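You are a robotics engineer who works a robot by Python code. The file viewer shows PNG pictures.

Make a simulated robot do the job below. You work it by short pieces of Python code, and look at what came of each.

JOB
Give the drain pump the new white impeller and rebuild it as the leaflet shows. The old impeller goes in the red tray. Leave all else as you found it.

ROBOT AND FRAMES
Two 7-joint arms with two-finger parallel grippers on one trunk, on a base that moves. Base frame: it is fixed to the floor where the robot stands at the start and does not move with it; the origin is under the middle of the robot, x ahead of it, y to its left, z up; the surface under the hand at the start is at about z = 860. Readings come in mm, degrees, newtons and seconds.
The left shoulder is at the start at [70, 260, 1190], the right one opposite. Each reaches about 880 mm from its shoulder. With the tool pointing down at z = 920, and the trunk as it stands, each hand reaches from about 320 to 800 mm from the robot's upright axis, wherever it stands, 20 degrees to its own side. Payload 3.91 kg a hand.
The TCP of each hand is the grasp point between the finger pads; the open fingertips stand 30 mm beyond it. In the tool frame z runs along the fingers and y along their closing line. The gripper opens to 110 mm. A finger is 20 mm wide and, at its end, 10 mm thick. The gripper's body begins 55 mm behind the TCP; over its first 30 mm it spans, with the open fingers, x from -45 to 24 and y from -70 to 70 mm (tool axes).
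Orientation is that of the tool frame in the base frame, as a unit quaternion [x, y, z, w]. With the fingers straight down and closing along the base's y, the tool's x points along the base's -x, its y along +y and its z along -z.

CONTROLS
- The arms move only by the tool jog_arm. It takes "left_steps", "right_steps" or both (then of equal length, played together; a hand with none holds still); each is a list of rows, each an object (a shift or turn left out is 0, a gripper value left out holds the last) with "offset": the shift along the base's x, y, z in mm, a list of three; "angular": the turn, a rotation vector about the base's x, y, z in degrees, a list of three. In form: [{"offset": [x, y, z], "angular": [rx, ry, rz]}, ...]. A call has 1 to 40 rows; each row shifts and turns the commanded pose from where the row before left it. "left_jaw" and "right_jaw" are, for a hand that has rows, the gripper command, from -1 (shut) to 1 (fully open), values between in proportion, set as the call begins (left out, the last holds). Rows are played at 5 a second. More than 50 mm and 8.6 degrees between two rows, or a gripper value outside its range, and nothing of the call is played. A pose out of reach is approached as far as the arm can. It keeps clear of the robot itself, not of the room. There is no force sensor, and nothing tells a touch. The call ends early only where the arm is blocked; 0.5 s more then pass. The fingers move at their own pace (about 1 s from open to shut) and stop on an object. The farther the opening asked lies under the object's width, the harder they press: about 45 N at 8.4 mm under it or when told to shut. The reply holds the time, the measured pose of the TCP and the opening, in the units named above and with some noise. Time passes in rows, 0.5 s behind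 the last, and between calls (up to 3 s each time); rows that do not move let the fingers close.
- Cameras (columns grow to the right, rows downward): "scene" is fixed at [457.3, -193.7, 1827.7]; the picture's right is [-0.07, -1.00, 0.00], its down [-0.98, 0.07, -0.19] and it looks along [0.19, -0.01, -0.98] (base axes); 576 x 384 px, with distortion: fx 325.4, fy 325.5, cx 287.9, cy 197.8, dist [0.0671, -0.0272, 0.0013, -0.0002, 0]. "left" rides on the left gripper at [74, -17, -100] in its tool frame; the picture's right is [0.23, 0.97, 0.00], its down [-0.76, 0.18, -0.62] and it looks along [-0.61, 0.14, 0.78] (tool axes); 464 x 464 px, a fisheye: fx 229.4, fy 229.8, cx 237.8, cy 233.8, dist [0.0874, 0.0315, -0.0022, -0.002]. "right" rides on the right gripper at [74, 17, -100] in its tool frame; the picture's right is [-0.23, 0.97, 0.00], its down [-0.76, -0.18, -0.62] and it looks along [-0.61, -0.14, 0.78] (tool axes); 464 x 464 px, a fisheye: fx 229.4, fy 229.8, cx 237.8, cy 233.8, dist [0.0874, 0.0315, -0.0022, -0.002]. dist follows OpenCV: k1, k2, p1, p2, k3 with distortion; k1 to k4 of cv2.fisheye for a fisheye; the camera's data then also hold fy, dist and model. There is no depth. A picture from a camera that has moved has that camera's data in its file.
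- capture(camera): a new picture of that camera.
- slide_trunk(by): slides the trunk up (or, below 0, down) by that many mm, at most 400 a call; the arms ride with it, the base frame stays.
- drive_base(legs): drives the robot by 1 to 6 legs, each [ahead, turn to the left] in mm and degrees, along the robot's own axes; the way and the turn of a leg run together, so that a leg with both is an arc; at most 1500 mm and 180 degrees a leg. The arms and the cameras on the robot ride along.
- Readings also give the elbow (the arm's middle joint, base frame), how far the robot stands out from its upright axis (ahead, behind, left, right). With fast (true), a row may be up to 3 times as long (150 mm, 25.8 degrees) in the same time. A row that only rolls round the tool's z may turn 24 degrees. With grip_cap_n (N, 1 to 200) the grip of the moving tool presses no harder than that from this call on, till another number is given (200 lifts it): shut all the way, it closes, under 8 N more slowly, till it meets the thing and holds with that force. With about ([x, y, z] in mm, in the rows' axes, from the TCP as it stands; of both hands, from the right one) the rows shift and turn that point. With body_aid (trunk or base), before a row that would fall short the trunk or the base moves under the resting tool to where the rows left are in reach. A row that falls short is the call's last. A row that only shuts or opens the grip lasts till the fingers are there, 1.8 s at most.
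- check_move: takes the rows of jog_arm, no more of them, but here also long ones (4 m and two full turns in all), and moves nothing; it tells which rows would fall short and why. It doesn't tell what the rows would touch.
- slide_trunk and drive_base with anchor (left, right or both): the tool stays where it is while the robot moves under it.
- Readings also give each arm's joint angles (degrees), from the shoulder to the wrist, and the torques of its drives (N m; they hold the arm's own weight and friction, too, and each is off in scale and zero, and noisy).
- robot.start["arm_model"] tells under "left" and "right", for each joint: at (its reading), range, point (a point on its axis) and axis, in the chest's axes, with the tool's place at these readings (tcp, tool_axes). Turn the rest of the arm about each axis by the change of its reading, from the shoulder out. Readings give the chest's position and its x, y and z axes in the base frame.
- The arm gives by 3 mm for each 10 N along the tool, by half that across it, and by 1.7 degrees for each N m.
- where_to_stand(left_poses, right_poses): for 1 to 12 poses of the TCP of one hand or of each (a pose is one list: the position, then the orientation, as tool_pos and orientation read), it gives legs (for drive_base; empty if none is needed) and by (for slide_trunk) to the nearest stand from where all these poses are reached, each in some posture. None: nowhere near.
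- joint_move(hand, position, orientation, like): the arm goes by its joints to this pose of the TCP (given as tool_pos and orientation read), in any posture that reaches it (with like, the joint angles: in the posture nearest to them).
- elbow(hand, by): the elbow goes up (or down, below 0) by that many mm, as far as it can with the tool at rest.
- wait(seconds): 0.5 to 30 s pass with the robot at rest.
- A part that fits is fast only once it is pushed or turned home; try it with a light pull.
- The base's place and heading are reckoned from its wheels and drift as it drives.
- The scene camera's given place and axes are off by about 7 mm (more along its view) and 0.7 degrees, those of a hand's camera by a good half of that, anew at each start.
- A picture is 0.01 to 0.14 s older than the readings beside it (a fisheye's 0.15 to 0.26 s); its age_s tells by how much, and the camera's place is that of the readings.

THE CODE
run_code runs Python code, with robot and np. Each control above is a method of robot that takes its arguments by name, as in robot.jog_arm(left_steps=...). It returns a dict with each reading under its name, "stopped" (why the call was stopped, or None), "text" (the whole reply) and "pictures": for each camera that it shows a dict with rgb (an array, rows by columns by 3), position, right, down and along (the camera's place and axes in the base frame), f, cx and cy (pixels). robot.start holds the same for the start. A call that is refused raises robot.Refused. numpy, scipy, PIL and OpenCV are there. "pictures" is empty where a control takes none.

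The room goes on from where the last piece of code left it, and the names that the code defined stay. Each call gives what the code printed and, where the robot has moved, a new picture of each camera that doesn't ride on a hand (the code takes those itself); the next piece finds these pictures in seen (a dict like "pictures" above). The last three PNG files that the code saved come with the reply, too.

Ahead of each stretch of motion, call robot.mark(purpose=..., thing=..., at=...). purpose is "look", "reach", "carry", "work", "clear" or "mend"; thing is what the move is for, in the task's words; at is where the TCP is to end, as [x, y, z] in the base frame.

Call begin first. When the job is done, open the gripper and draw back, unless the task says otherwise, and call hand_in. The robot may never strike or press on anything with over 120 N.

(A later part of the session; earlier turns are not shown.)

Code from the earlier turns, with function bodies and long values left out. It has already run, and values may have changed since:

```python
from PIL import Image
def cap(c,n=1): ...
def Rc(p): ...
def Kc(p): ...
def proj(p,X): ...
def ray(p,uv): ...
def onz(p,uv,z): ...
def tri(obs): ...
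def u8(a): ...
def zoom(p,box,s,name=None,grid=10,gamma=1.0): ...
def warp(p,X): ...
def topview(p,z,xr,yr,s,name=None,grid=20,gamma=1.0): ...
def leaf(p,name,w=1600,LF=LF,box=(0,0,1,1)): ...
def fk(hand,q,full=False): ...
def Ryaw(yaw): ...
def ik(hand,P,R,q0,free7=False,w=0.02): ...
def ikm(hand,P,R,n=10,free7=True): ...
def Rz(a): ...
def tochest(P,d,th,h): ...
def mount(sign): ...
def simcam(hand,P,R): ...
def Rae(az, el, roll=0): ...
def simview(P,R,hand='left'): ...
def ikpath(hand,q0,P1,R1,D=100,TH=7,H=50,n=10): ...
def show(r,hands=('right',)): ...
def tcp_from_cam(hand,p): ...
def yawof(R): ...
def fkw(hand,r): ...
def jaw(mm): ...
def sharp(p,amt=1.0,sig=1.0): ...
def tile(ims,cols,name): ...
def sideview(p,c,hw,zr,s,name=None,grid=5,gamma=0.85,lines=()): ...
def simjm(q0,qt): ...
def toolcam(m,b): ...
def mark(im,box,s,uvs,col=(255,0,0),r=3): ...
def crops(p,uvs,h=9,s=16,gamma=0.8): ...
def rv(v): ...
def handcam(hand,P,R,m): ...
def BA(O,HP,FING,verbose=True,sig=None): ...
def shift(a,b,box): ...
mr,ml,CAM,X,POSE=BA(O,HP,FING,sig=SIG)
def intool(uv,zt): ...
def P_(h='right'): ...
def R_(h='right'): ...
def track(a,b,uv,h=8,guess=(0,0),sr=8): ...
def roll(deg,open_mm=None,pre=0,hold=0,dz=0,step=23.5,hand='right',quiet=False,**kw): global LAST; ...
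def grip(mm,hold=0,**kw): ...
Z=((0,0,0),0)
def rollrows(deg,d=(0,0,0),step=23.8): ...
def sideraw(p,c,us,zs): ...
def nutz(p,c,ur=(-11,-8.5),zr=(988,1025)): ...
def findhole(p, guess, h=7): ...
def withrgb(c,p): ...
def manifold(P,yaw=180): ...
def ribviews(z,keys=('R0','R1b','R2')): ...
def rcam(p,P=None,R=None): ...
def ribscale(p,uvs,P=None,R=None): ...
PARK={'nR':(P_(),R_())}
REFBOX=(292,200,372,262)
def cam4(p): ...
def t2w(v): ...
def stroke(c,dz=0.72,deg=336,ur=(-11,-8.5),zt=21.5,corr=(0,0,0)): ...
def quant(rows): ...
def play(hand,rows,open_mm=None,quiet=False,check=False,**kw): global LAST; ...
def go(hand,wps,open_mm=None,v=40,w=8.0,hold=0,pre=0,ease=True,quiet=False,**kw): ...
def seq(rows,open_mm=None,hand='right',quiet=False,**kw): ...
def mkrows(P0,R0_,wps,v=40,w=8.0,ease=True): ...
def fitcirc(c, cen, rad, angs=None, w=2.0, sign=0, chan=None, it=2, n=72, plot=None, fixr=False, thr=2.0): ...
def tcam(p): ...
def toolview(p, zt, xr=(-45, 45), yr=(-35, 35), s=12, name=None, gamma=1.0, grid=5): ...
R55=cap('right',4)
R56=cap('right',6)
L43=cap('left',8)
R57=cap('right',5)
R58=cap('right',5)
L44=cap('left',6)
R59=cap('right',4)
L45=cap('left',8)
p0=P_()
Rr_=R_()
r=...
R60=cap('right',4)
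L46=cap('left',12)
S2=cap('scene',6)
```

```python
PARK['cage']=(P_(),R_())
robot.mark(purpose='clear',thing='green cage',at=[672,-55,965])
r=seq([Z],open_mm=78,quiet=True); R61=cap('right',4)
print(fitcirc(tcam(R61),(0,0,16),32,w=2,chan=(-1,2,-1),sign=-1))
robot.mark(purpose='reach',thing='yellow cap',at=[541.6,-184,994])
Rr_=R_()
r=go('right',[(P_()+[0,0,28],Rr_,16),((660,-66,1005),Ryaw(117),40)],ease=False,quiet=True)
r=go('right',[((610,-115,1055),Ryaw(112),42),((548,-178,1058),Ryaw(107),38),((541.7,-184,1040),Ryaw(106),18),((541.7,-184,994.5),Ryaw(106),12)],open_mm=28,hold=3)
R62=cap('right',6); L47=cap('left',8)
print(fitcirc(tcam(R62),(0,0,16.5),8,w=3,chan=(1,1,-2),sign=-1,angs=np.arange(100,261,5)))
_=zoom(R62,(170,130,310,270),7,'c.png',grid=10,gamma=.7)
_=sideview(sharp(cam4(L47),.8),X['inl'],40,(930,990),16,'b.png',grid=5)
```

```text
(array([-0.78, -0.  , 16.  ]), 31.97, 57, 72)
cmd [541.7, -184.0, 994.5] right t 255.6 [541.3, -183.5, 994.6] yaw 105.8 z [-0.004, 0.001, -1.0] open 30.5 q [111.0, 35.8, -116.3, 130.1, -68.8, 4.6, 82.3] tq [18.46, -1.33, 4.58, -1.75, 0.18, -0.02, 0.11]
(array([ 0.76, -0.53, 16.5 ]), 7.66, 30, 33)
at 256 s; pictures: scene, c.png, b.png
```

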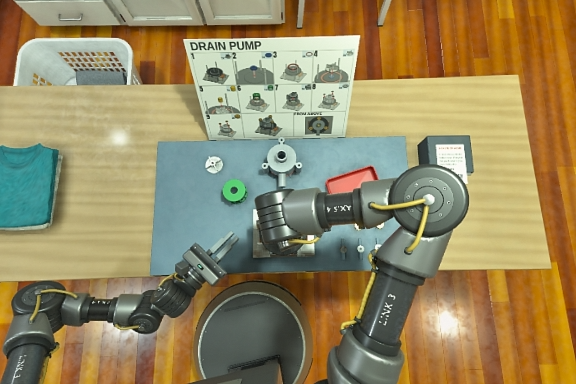

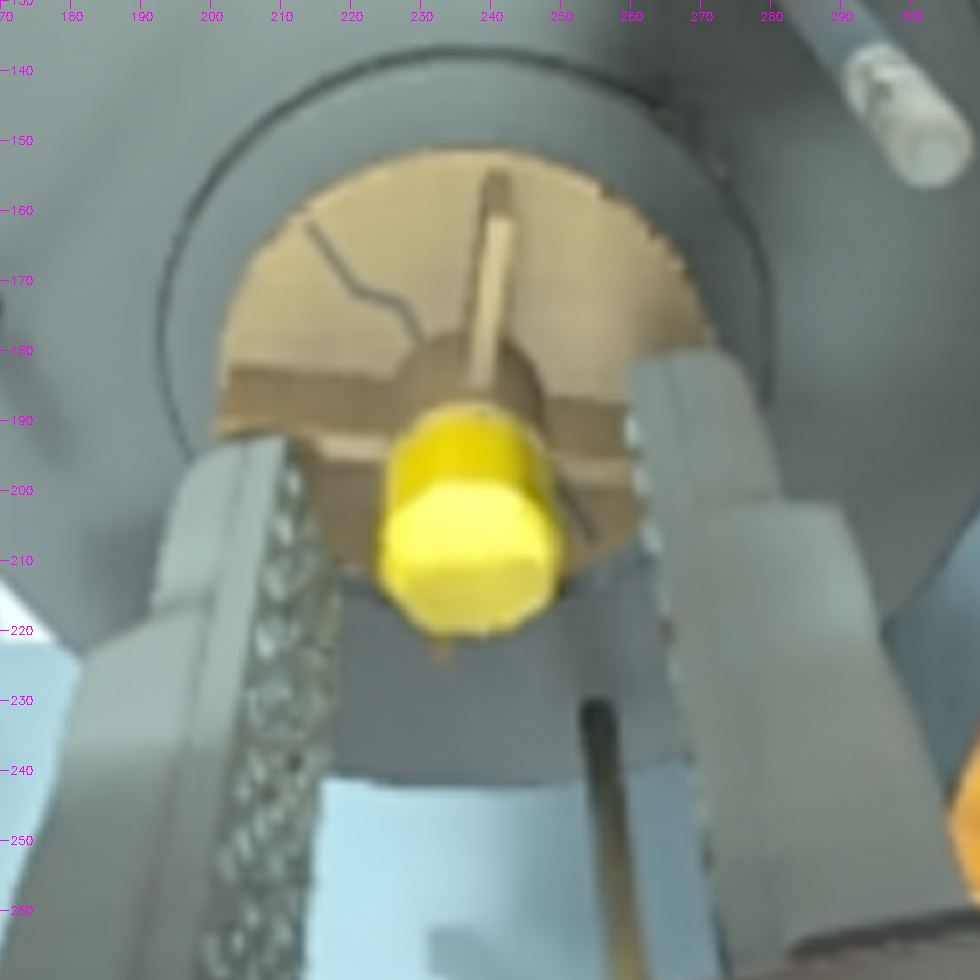

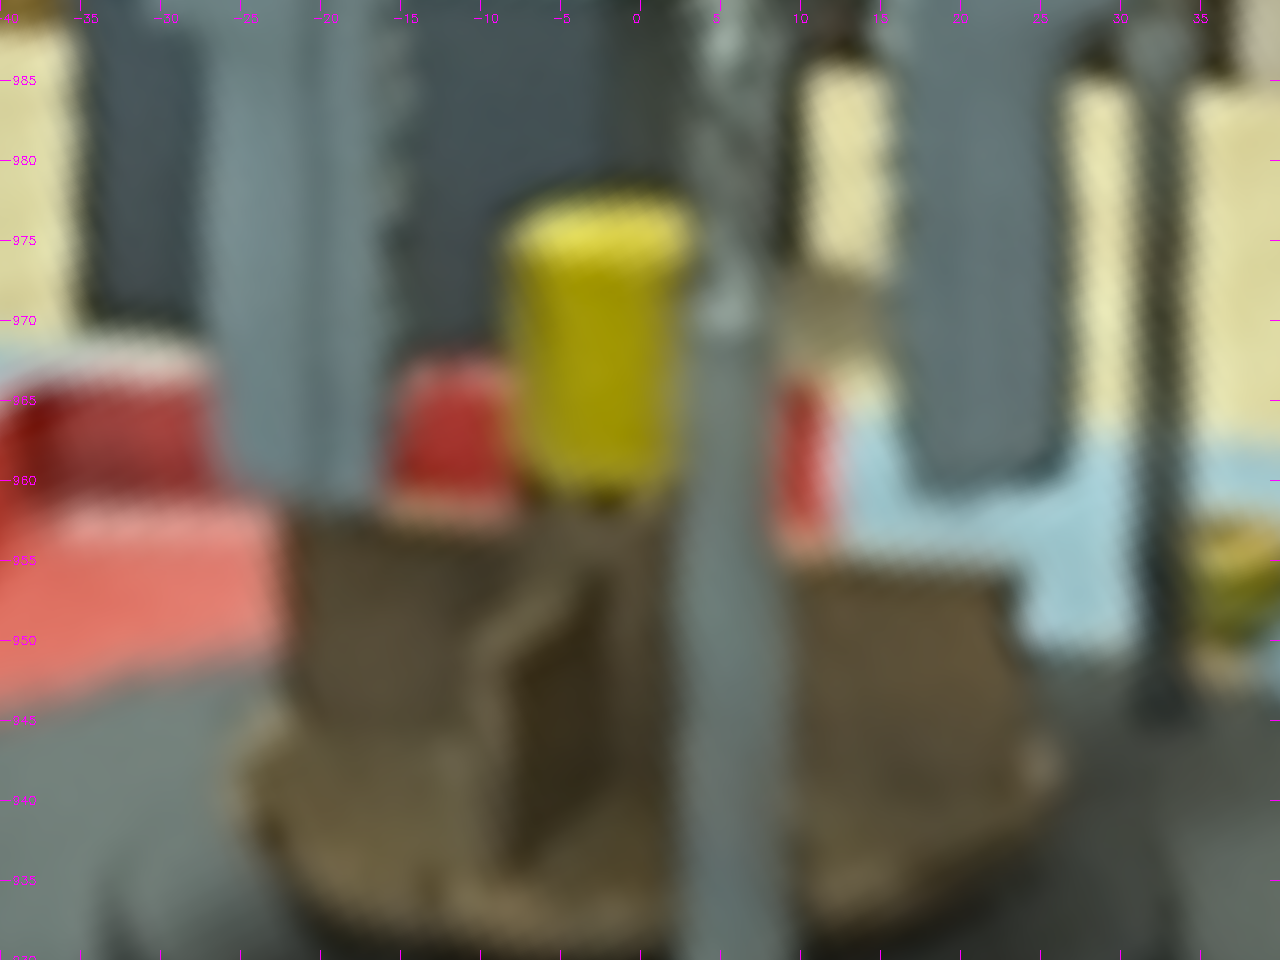

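```python
r=seq([(t2w((1.2,-0.35))+[0,0,0.5],0),Z],open_mm=26); R63=cap('right',5)
YC=dict(chan=(1,1,-2),sign=-1,angs=np.arange(100,261,5))
print(fitcirc(tcam(R63),(0,0,15.8),7.7,w=3,fixr=True,**YC))
robot.mark(purpose='work',thing='yellow cap',at=(P_()+[0,0,25]).round().tolist())
r=seq([Z,Z],open_mm=0,grip_cap_n=200); CAP0=(P_(),R_()); R64=cap('right',5); L48=cap('left',6)
print(fitcirc(tcam(R64),(0,0,15.8),7.7,w=3,fixr=True,**YC))
r=seq([((0,0,1.3),0),((0,0,1.3),0),Z,Z]); R65=cap('right',4); L49=cap('left',8)
print(fitcirc(tcam(R65),(0,0,15.8),7.7,w=3,fixr=True,**YC),shift(L48,L49,REFBOX))
tile([sideview(sharp(cam4(p),.8),X['inl'],30,(930,990),15,grid=5,lines=(960,976)) for p in (L48,L49)],2,'b.png')
```

```text
cmd [542.4, -185.1, 995.0] right t 256.2 [542.2, -186.1, 995.3] yaw 105.8 z [-0.002, 0.001, -1.0] open 26.3 q [111.2, 36.0, -116.3, 130.0, -68.9, 4.7, 82.0] tq [18.04, -1.55, 4.69, -1.62, 0.2, 0.03, 0.03]
(array([ 1.33,  0.22, 15.8 ]), 7.7, 24, 33)
cmd [542.4, -185.1, 995.0] right t 257.2 [542.4, -185.4, 995.2] yaw 105.8 z [-0.003, 0.002, -1.0] open 14.7 q [111.2, 36.1, -116.3, 130.2, -68.9, 4.6, 82.1] tq [17.55, -1.38, 4.58, -1.04, 0.13, 0.12, 0.04]
(array([ 0.77, -0.24, 15.8 ]), 7.7, 14, 33)
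cmd [542.4, -185.1, 997.6] right t 258.1 [542.5, -185.4, 995.4] yaw 105.8 z [-0.003, 0.002, -1.0] open 14.7 q [111.2, 36.1, -116.2, 130.1, -68.9, 4.7, 82.1] tq [19.67, -1.71, 5.55, -1.82, -0.11, -0.2, 0.1]
(array([ 1.05,  0.25, 15.8 ]), 7.7, 13, 33) (array([0.09, 0.09], dtype=float32), 0.995)
at 258 s; pictures: scene, b.png
```

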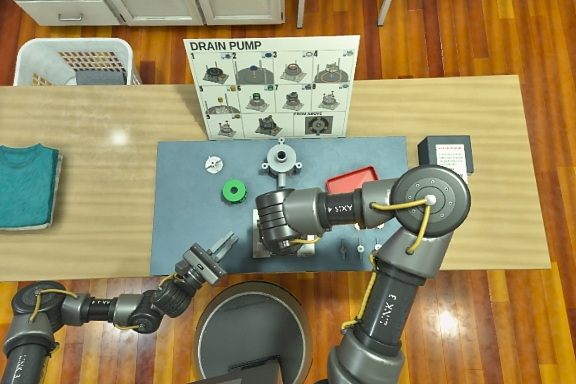

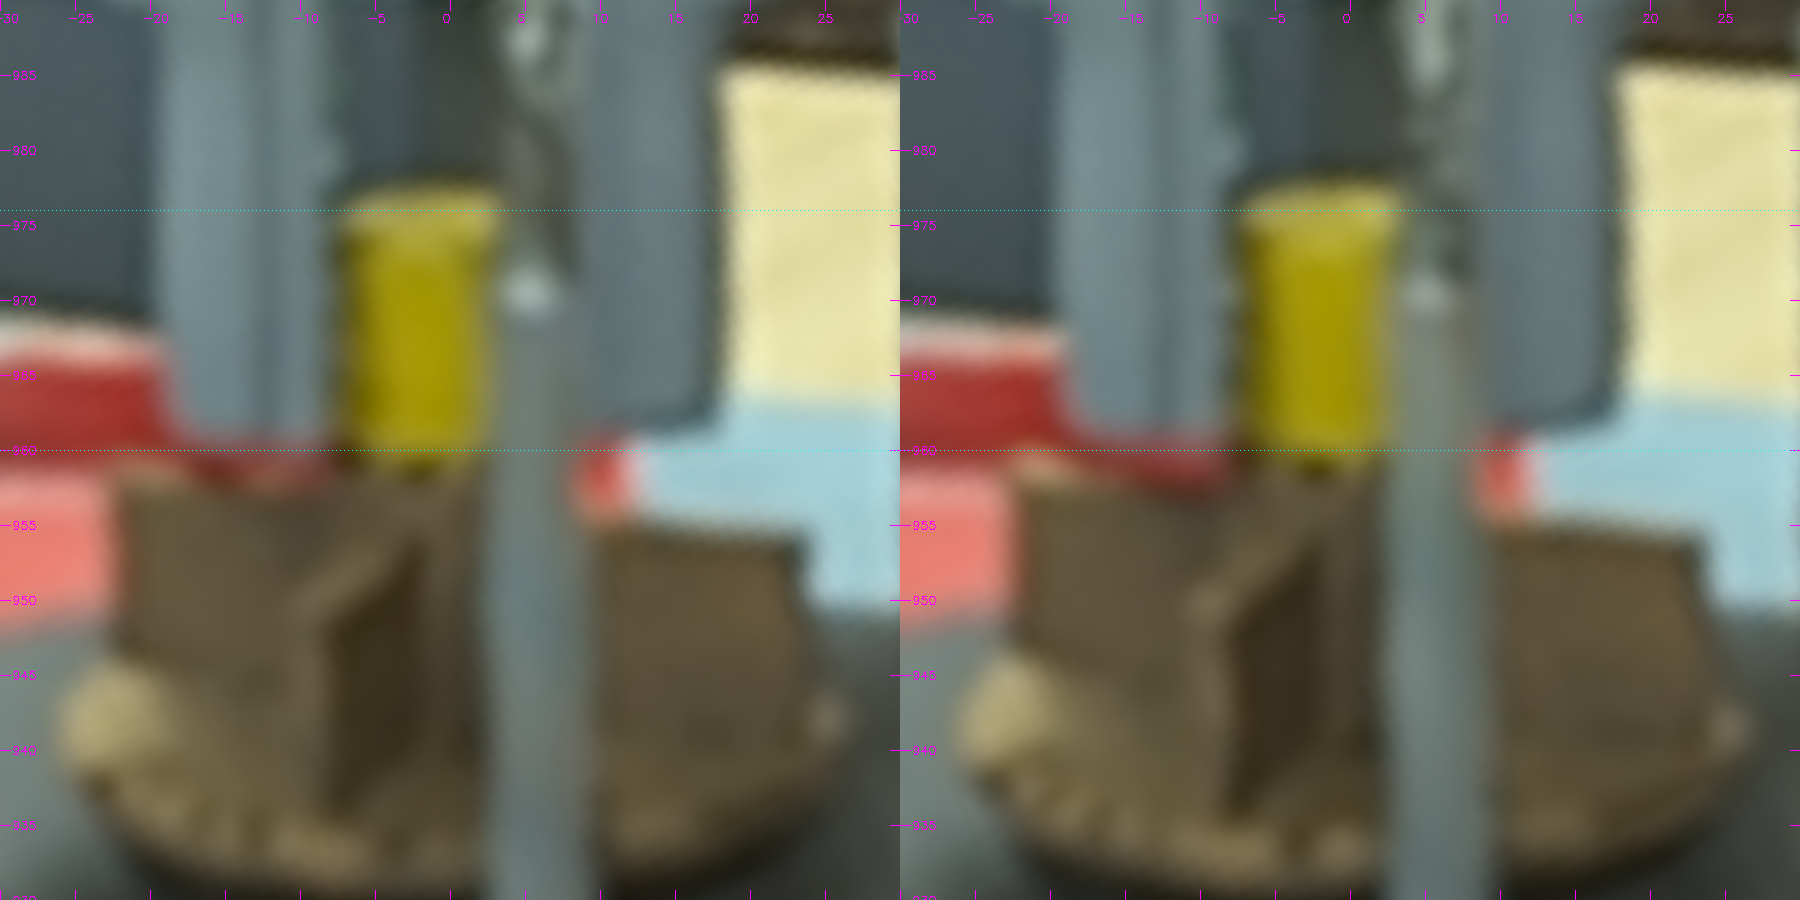

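```python
r=seq([((0,0,1.2),0),((0,0,1.2),0),Z,Z]); R66=cap('right',4); L50=cap('left',8)
print(shift(L48,L50,REFBOX),shift(L48,L50,(60,20,230,130)))
def fixcam(p,ref):
    q=dict(p); q['sh']=cam4(ref) and ref['sh']; return cam4(q)
tile([sideview(sharp(fixcam(p,L48),.8),X['inl'],30,(930,990),15,grid=5,lines=(960,976)) for p in (L48,L50)],2,'b.png')
```

```text
cmd [542.4, -185.1, 1000.0] right t 259.0 [541.8, -184.5, 1000.7] yaw 105.8 z [-0.002, 0.001, -1.0] open 14.7 q [111.8, 36.1, -115.9, 130.3, -69.2, 5.4, 82.3] tq [17.42, -2.21, 4.55, -1.6, 0.2, 0.0, 0.05]
(array([-0.24, -0.08], dtype=float32), 0.993) (array([-0.12,  0.08], dtype=float32), 0.999)
at 259 s; pictures: scene, b.png
```

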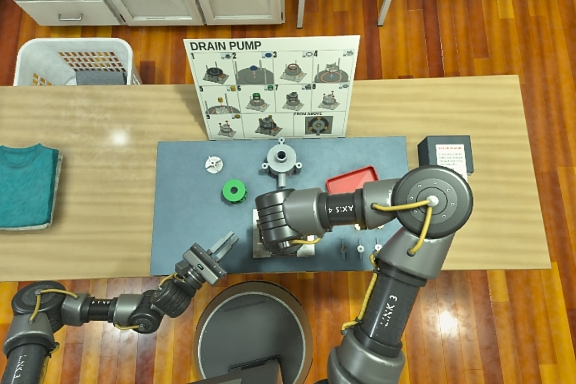

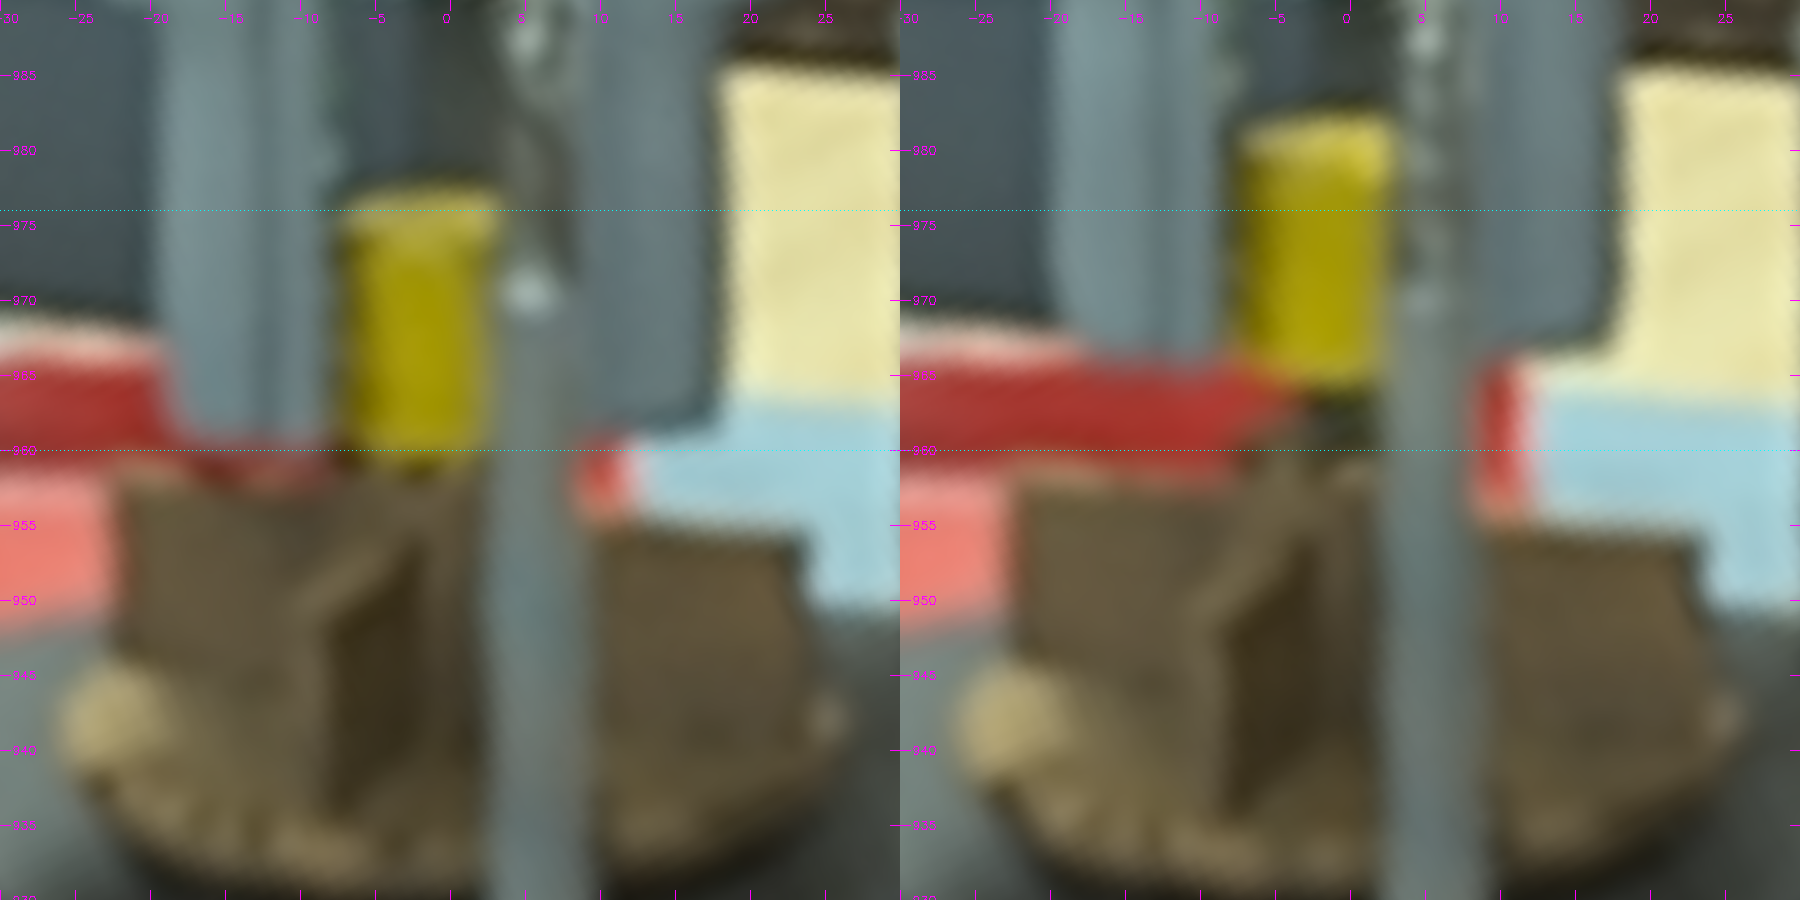

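```python
robot.mark(purpose='carry',thing='yellow cap',at=[535,-318,902])
p0=P_(); Rr_=R_()
r=go('right',[(p0+[0,0,9],Rr_,5)],hold=2,quiet=True); R67=cap('right',5); L51=cap('left',8); CAP1=(P_(),R_())
r=go('right',[(p0+[0,0,50],Rr_,18),((539,-230,1058),Ryaw(104),38),((535,-305,1040),Ryaw(101),36),((535,-318,990),Ryaw(100),32),((535,-318,912),Ryaw(100),20),((535,-318,901.6),Ryaw(100),3)],hold=2)
R68=cap('right',4); L52=cap('left',12); S3=cap('scene',6)
print(np.array(r['right_tool_pos'])-P_(),fkw('right',r)[0]-P_(),tcp_from_cam('right',R68)[0]-P_())
print(fitcirc(tcam(R68),(0,0,15.8),7.7,w=3,fixr=True,**YC))
tile([sideview(sharp(cam4(p),.8),X['inl'],30,(930,995),15,grid=5,lines=(960,976)) for p in (L51,L52)],2,'b.png')
tile([zoom(p,(170,130,310,270),6.5,grid=10,gamma=.8) for p in (R67,R68)],2,'c.png')
```

```text
cmd [535.0, -318.0, 901.6] right t 263.6 [533.0, -317.8, 901.3] yaw 99.8 z [-0.003, -0.0, -1.0] open 14.7 q [99.7, 57.2, -122.8, 125.0, -66.7, -9.3, 61.4] tq [15.41, -2.19, 4.33, 0.53, 0.21, -0.01, 0.08]
[-2.   0.2 -0.3] [-1.48  0.62  1.08] [-0.25 -0.22  1.32]
(array([ 0.97,  0.74, 15.8 ]), 7.7, 17, 33)
at 264 s; pictures: scene, b.png, c.png
```

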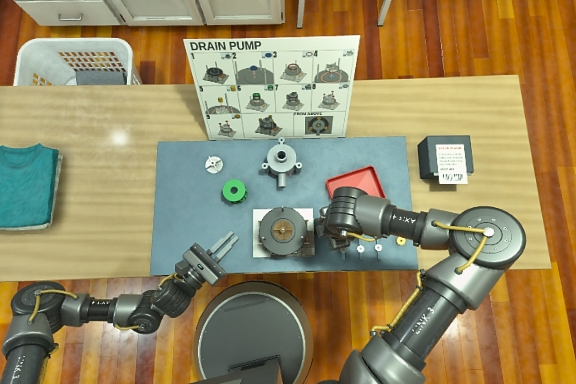

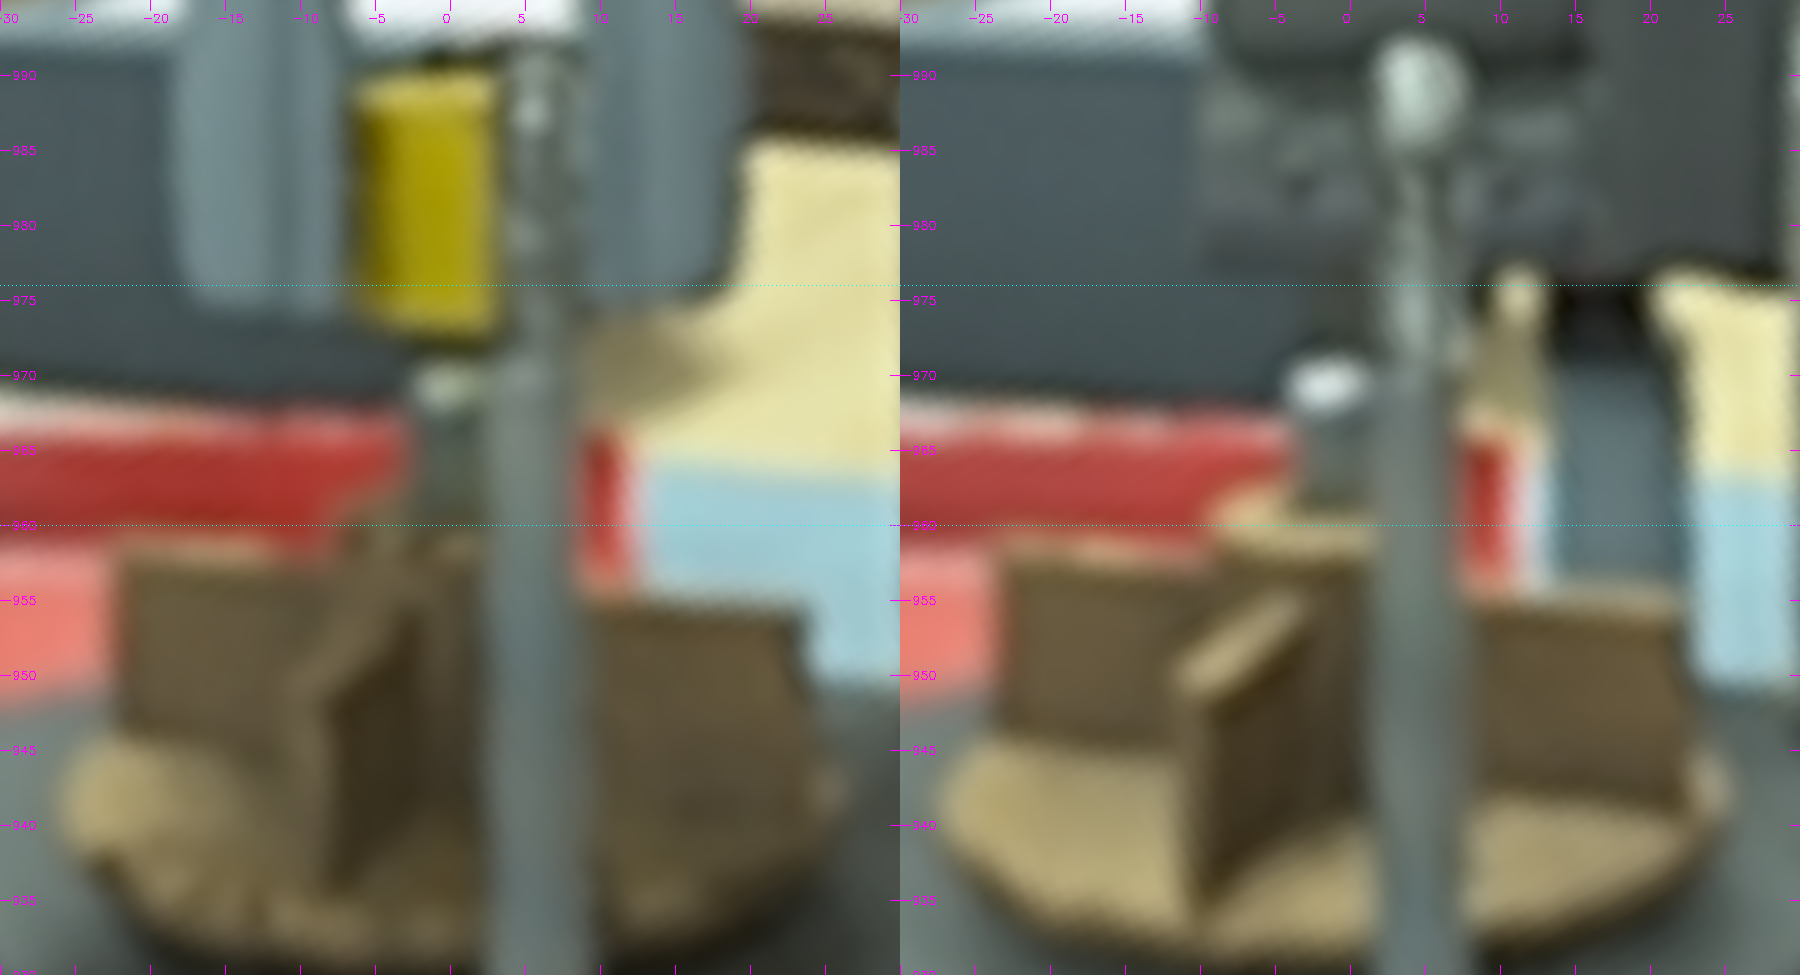

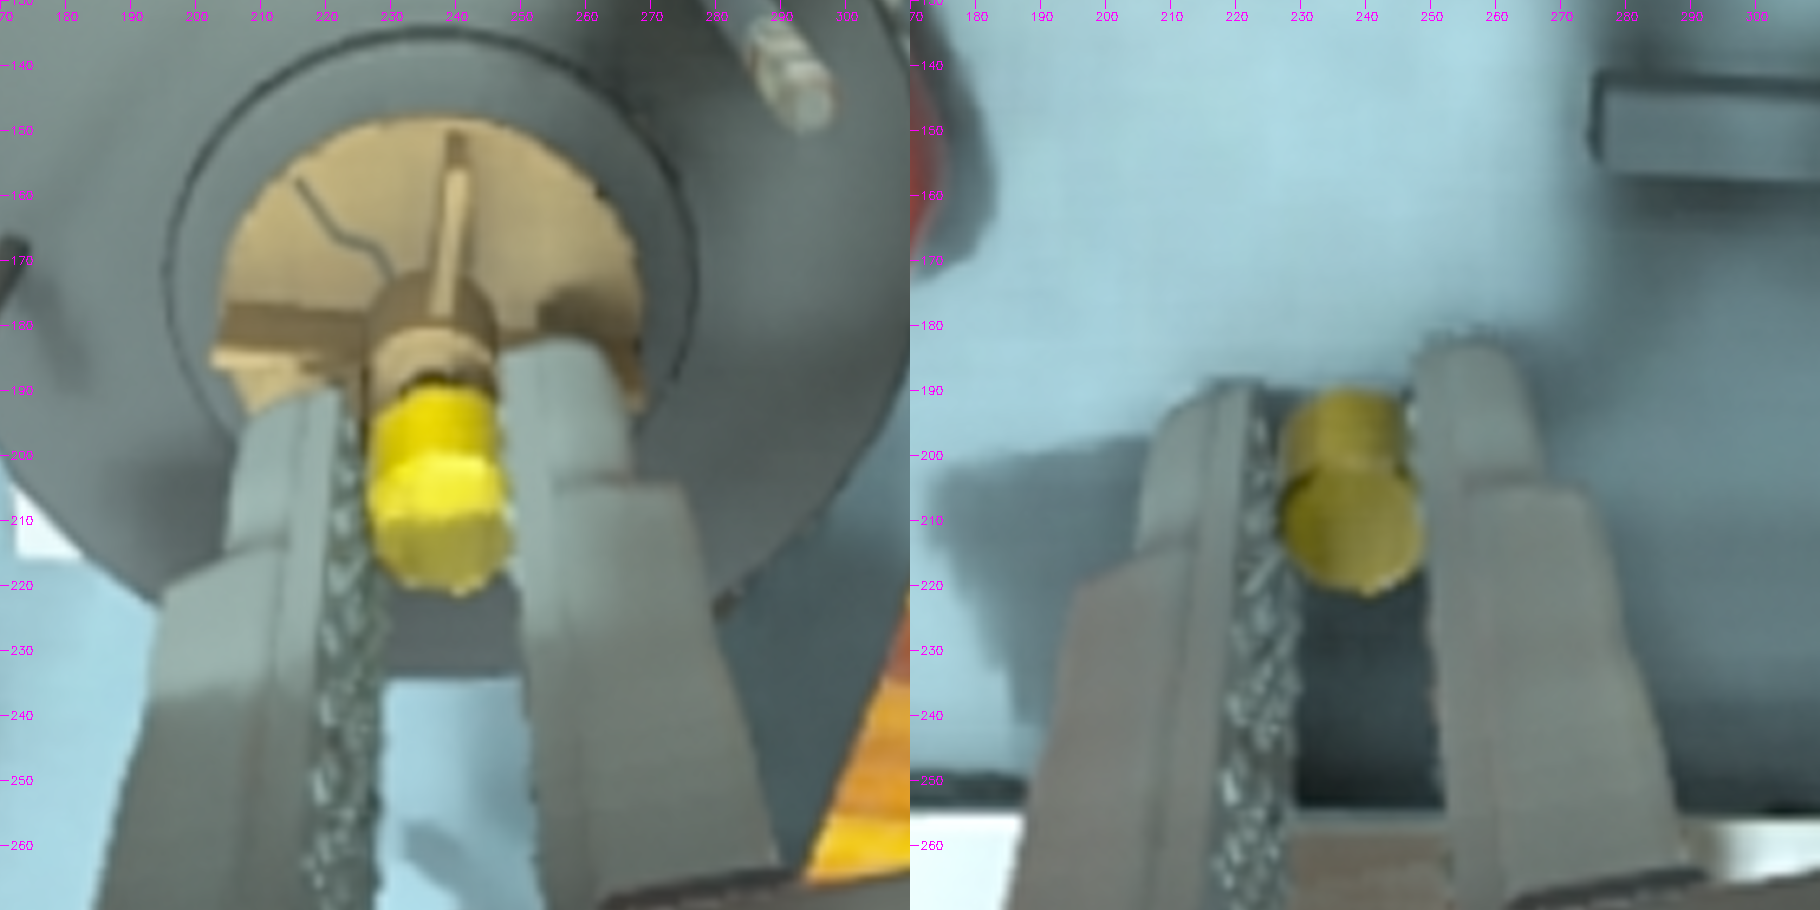

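```python
PARK['cap']=(P_(),R_())
robot.mark(purpose='clear',thing='yellow cap',at=[535,-318,935])
r=seq([Z],open_mm=26,quiet=True); R69=cap('right',4); print(track(R68,R69,(238,208),h=9,sr=3))
robot.mark(purpose='reach',thing='old impeller',at=[542,-185,977])
Rr_=R_()
r=go('right',[(P_()+[0,0,22],Rr_,16),((535,-316,975),Ryaw(98),40)],ease=False,quiet=True)
r=go('right',[((537,-290,1045),Ryaw(94),42),((541,-200,1056),Ryaw(88),38),((542.2,-185.2,1042),Ryaw(86),18),((542.2,-185.2,1000),Ryaw(86),14),((542.2,-185.2,977.5),Ryaw(86),8)],open_mm=58,hold=3)
R70=cap('right',8); L53=cap('left',8)
print('disc',fitcirc(tcam(R70),(0,0,33.5),26,w=3,chan=(1,0,-1),sign=-1),'hub',fitcirc(tcam(R70),(0,0,15),8,w=2))
tile([toolview(R70,15,(-25,25),(-25,25),18,gamma=.8),zoom(R70,(170,130,310,270),6.4,grid=10,gamma=.8)],2,'c.png')
_=sideview(sharp(cam4(L53),.8),X['inl'],50,(925,1000),14,'b.png',grid=5)
```

```text
(237.81, 206.7)
cmd [542.2, -185.2, 977.5] right t 269.0 [542.0, -184.3, 977.0] yaw 86.0 z [-0.003, 0.003, -1.0] open 58.5 q [110.7, 35.1, -120.0, 129.6, -65.7, 2.2, 101.3] tq [18.24, -1.42, 4.56, -1.01, 0.14, -0.04, 0.07]
disc (array([-0.77, -0.15, 33.5 ]), 25.51, 59, 72) hub (array([-0.71, -0.11, 15.  ]), 7.95, 45, 72)
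at 269 s; pictures: scene, c.png, b.png
```

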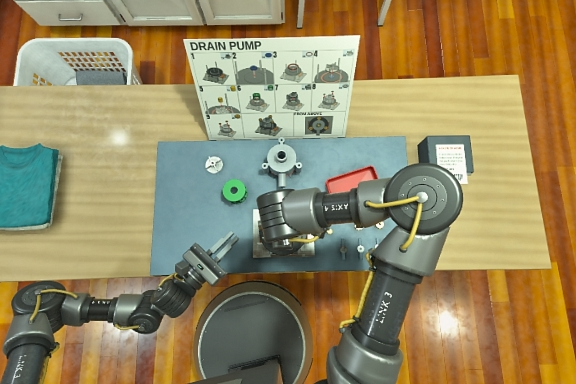

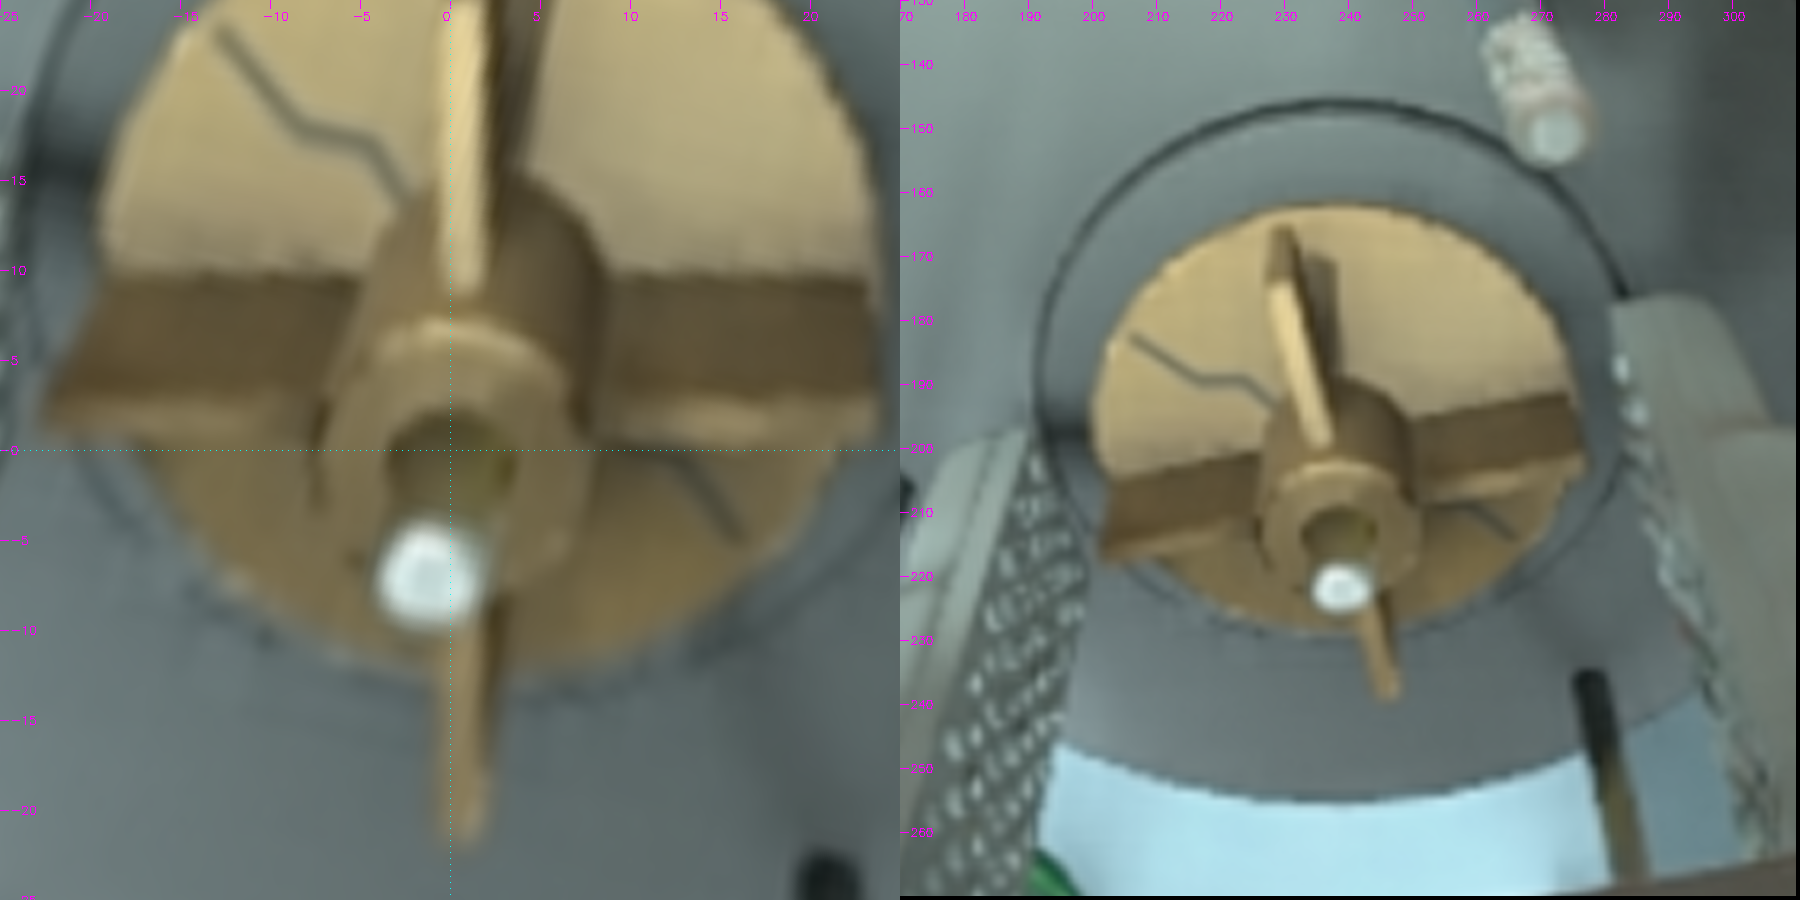

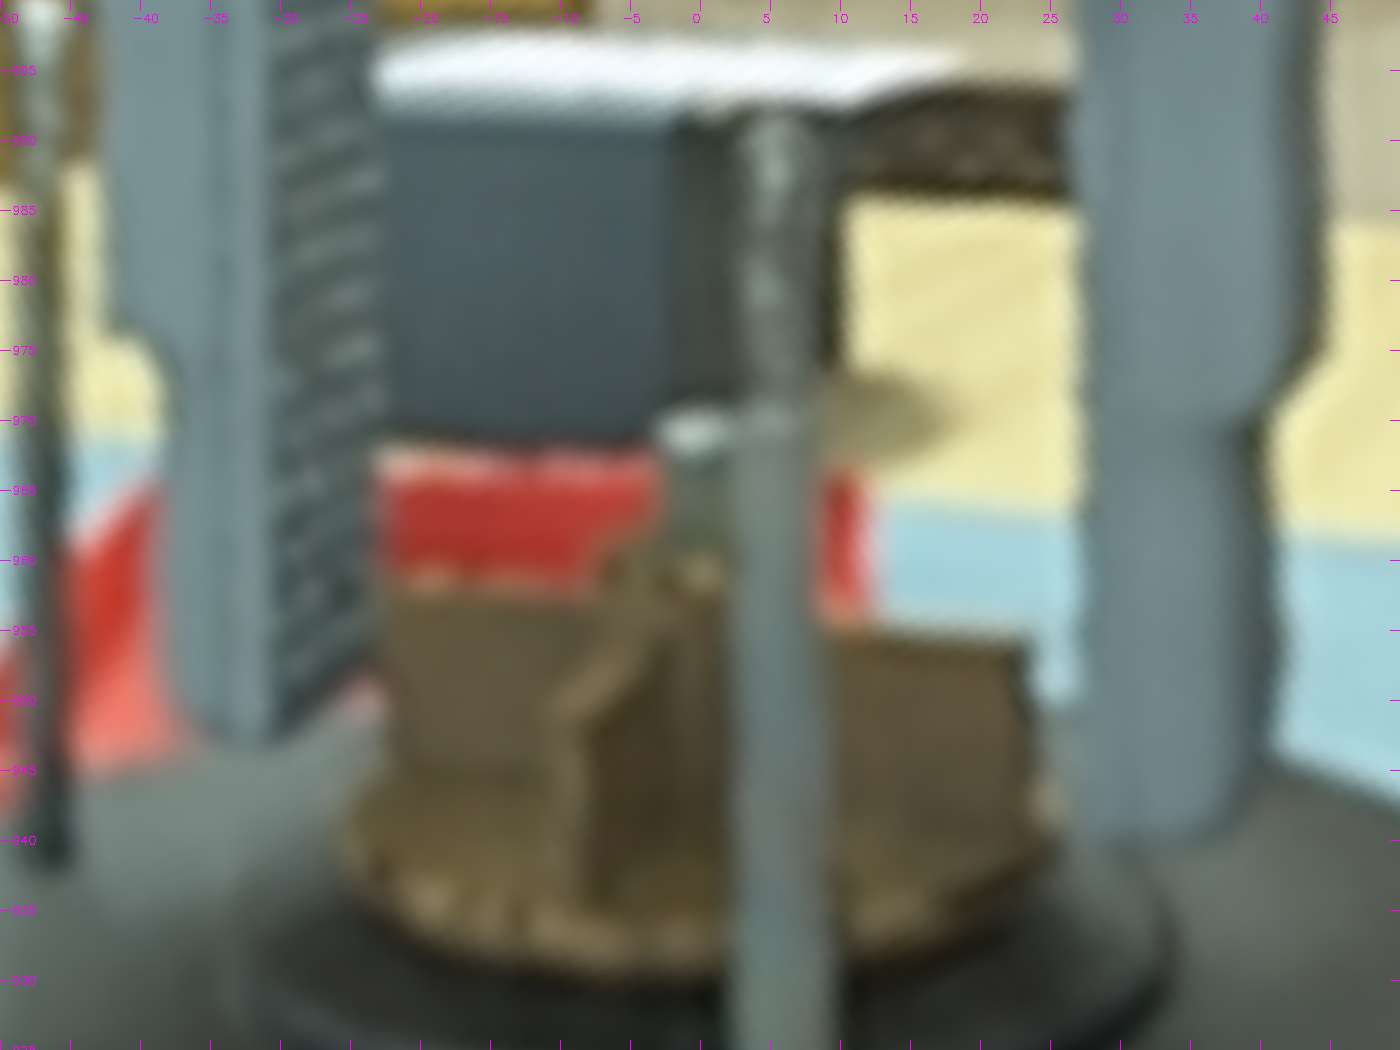

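```python
S=cap('scene',4); R71=cap('right',3); L54=cap('left',3)
a=topview(withrgb(CAM['S0'],S),880,(400,900),(-620,160),2,'a.png',grid=50)
b=toolview(R71,30,(-45,45),(-45,45),8,gamma=.8)
c=sideview(sharp(cam4(L54),.8),(541.5,-184.5),45,(915,1005),8)
tile([b,c],2,'b.png')
Image.fromarray(u8(R71['rgb'])).resize((928,928),Image.BICUBIC).save('c.png')
print(R71['read'][-1])
```

```text
{'stopped': None, 'taken': ''}
at 269 s; pictures: a.png, b.png, c.png
```

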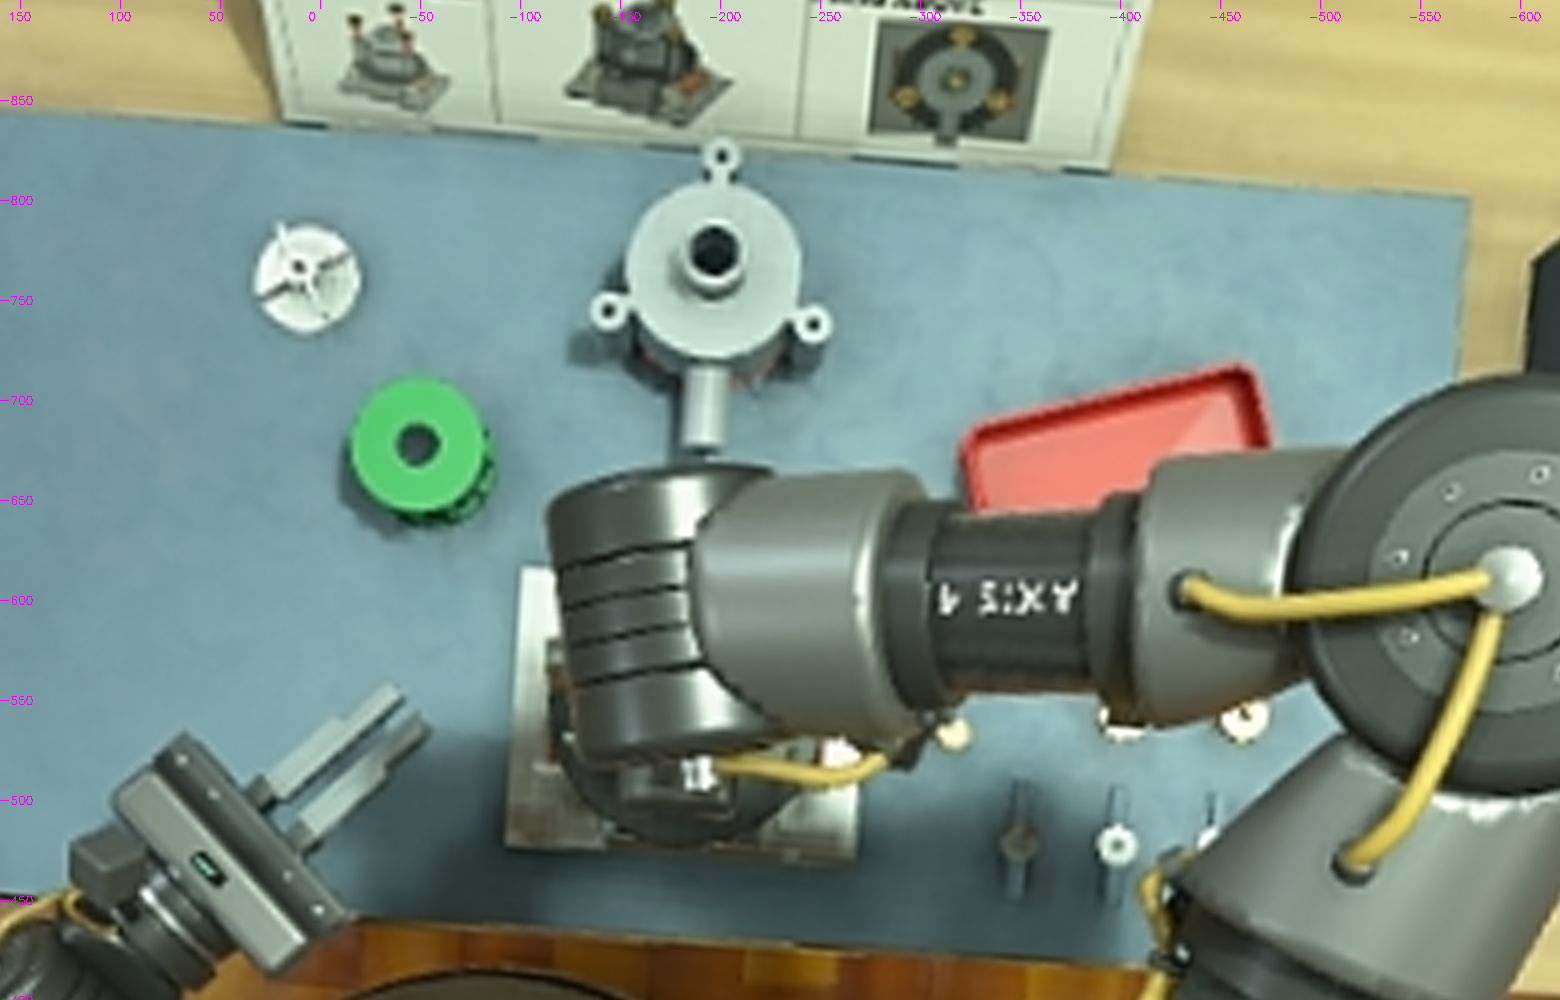

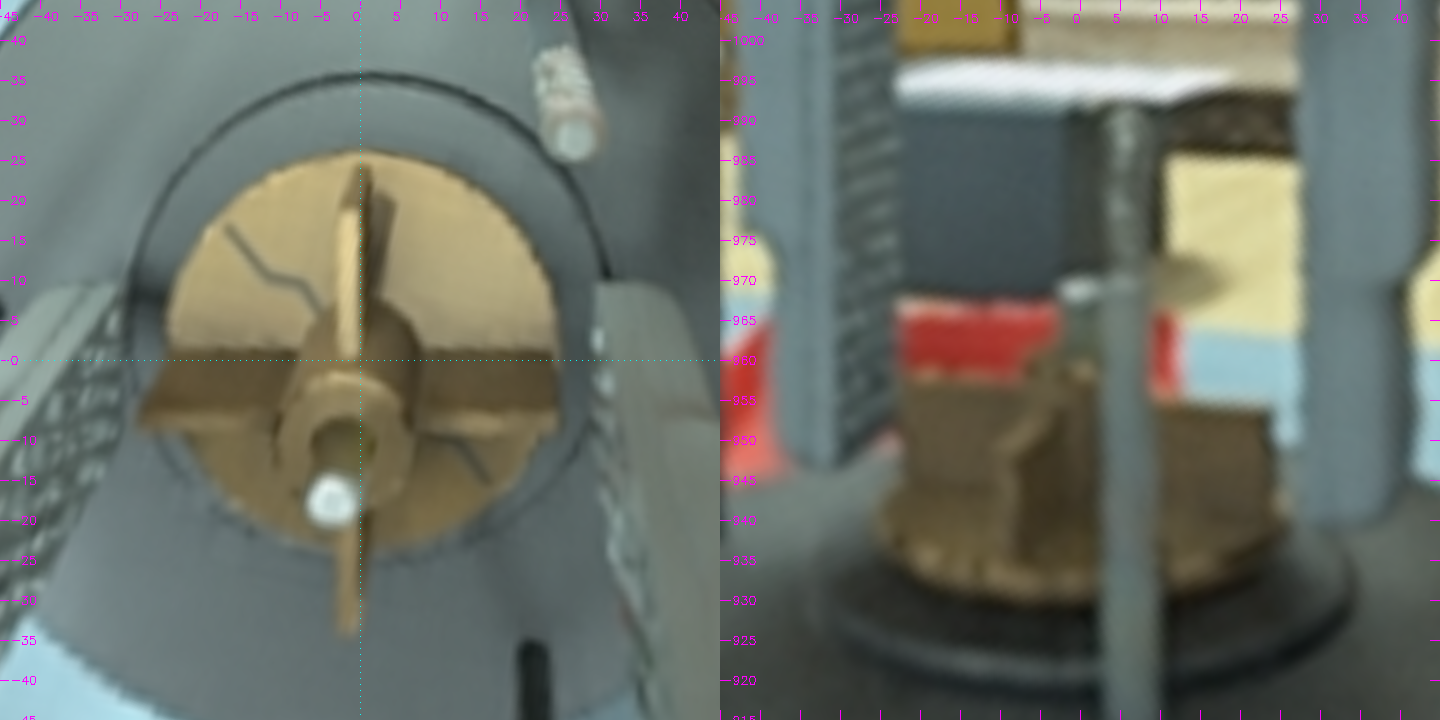

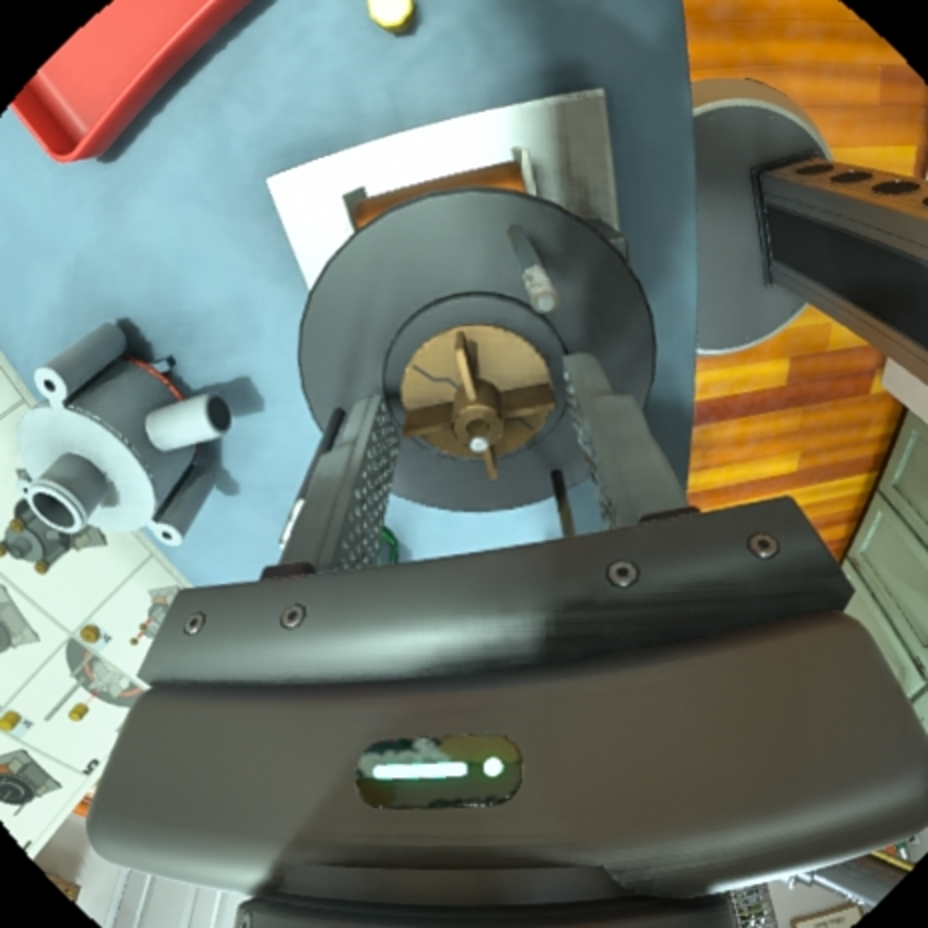

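```python
robot.mark(purpose='reach',thing='old impeller',at=[542.2,-185.2,977.5])
r=seq([Z,Z],open_mm=0,grip_cap_n=22)
R72=cap('right',3); L55=cap('left',3)
IMP0=(P_().copy(),R_().copy())
robot.mark(purpose='work',thing='old impeller off the shaft',at=[542.2,-185.2,993.5])
r=seq([((0,0,3),0),((0,0,4),0),((0,0,5),0),((0,0,4),0),Z,Z])
R73=cap('right',3); L56=cap('left',3)
tile([toolview(R72,30,(-40,40),(-40,40),8,gamma=.8),toolview(R73,30,(-40,40),(-40,40),8,gamma=.8),
 sideview(sharp(cam4(L55),.8),(541.5,-184.5),40,(915,995),8,gamma=.7),sideview(sharp(cam4(L56),.8),(541.5,-184.5),40,(915,995),8,gamma=.7)],2,'a.png')
print(r['right_joint torques'],r['right_opening'])
```

```text
cmd [542.2, -185.2, 977.5] right t 270.2 [541.6, -184.4, 976.8] yaw 86.0 z [-0.003, 0.003, -1.0] open 49.1 q [110.6, 35.2, -120.0, 129.6, -65.7, 2.1, 101.3] tq [17.38, -1.37, 4.34, -1.48, 0.15, -0.09, 0.09]
cmd [542.2, -185.2, 993.5] right t 271.5 [541.7, -186.5, 994.3] yaw 86.0 z [-0.003, 0.003, -1.0] open 49.1 q [112.7, 35.6, -119.0, 130.1, -66.6, 4.6, 101.7] tq [18.25, -2.12, 4.43, -1.52, 0.13, -0.05, 0.11]
[18.25, -2.12, 4.43, -1.52, 0.13, -0.05, 0.11] 49.1
at 272 s; pictures: scene, a.png
```

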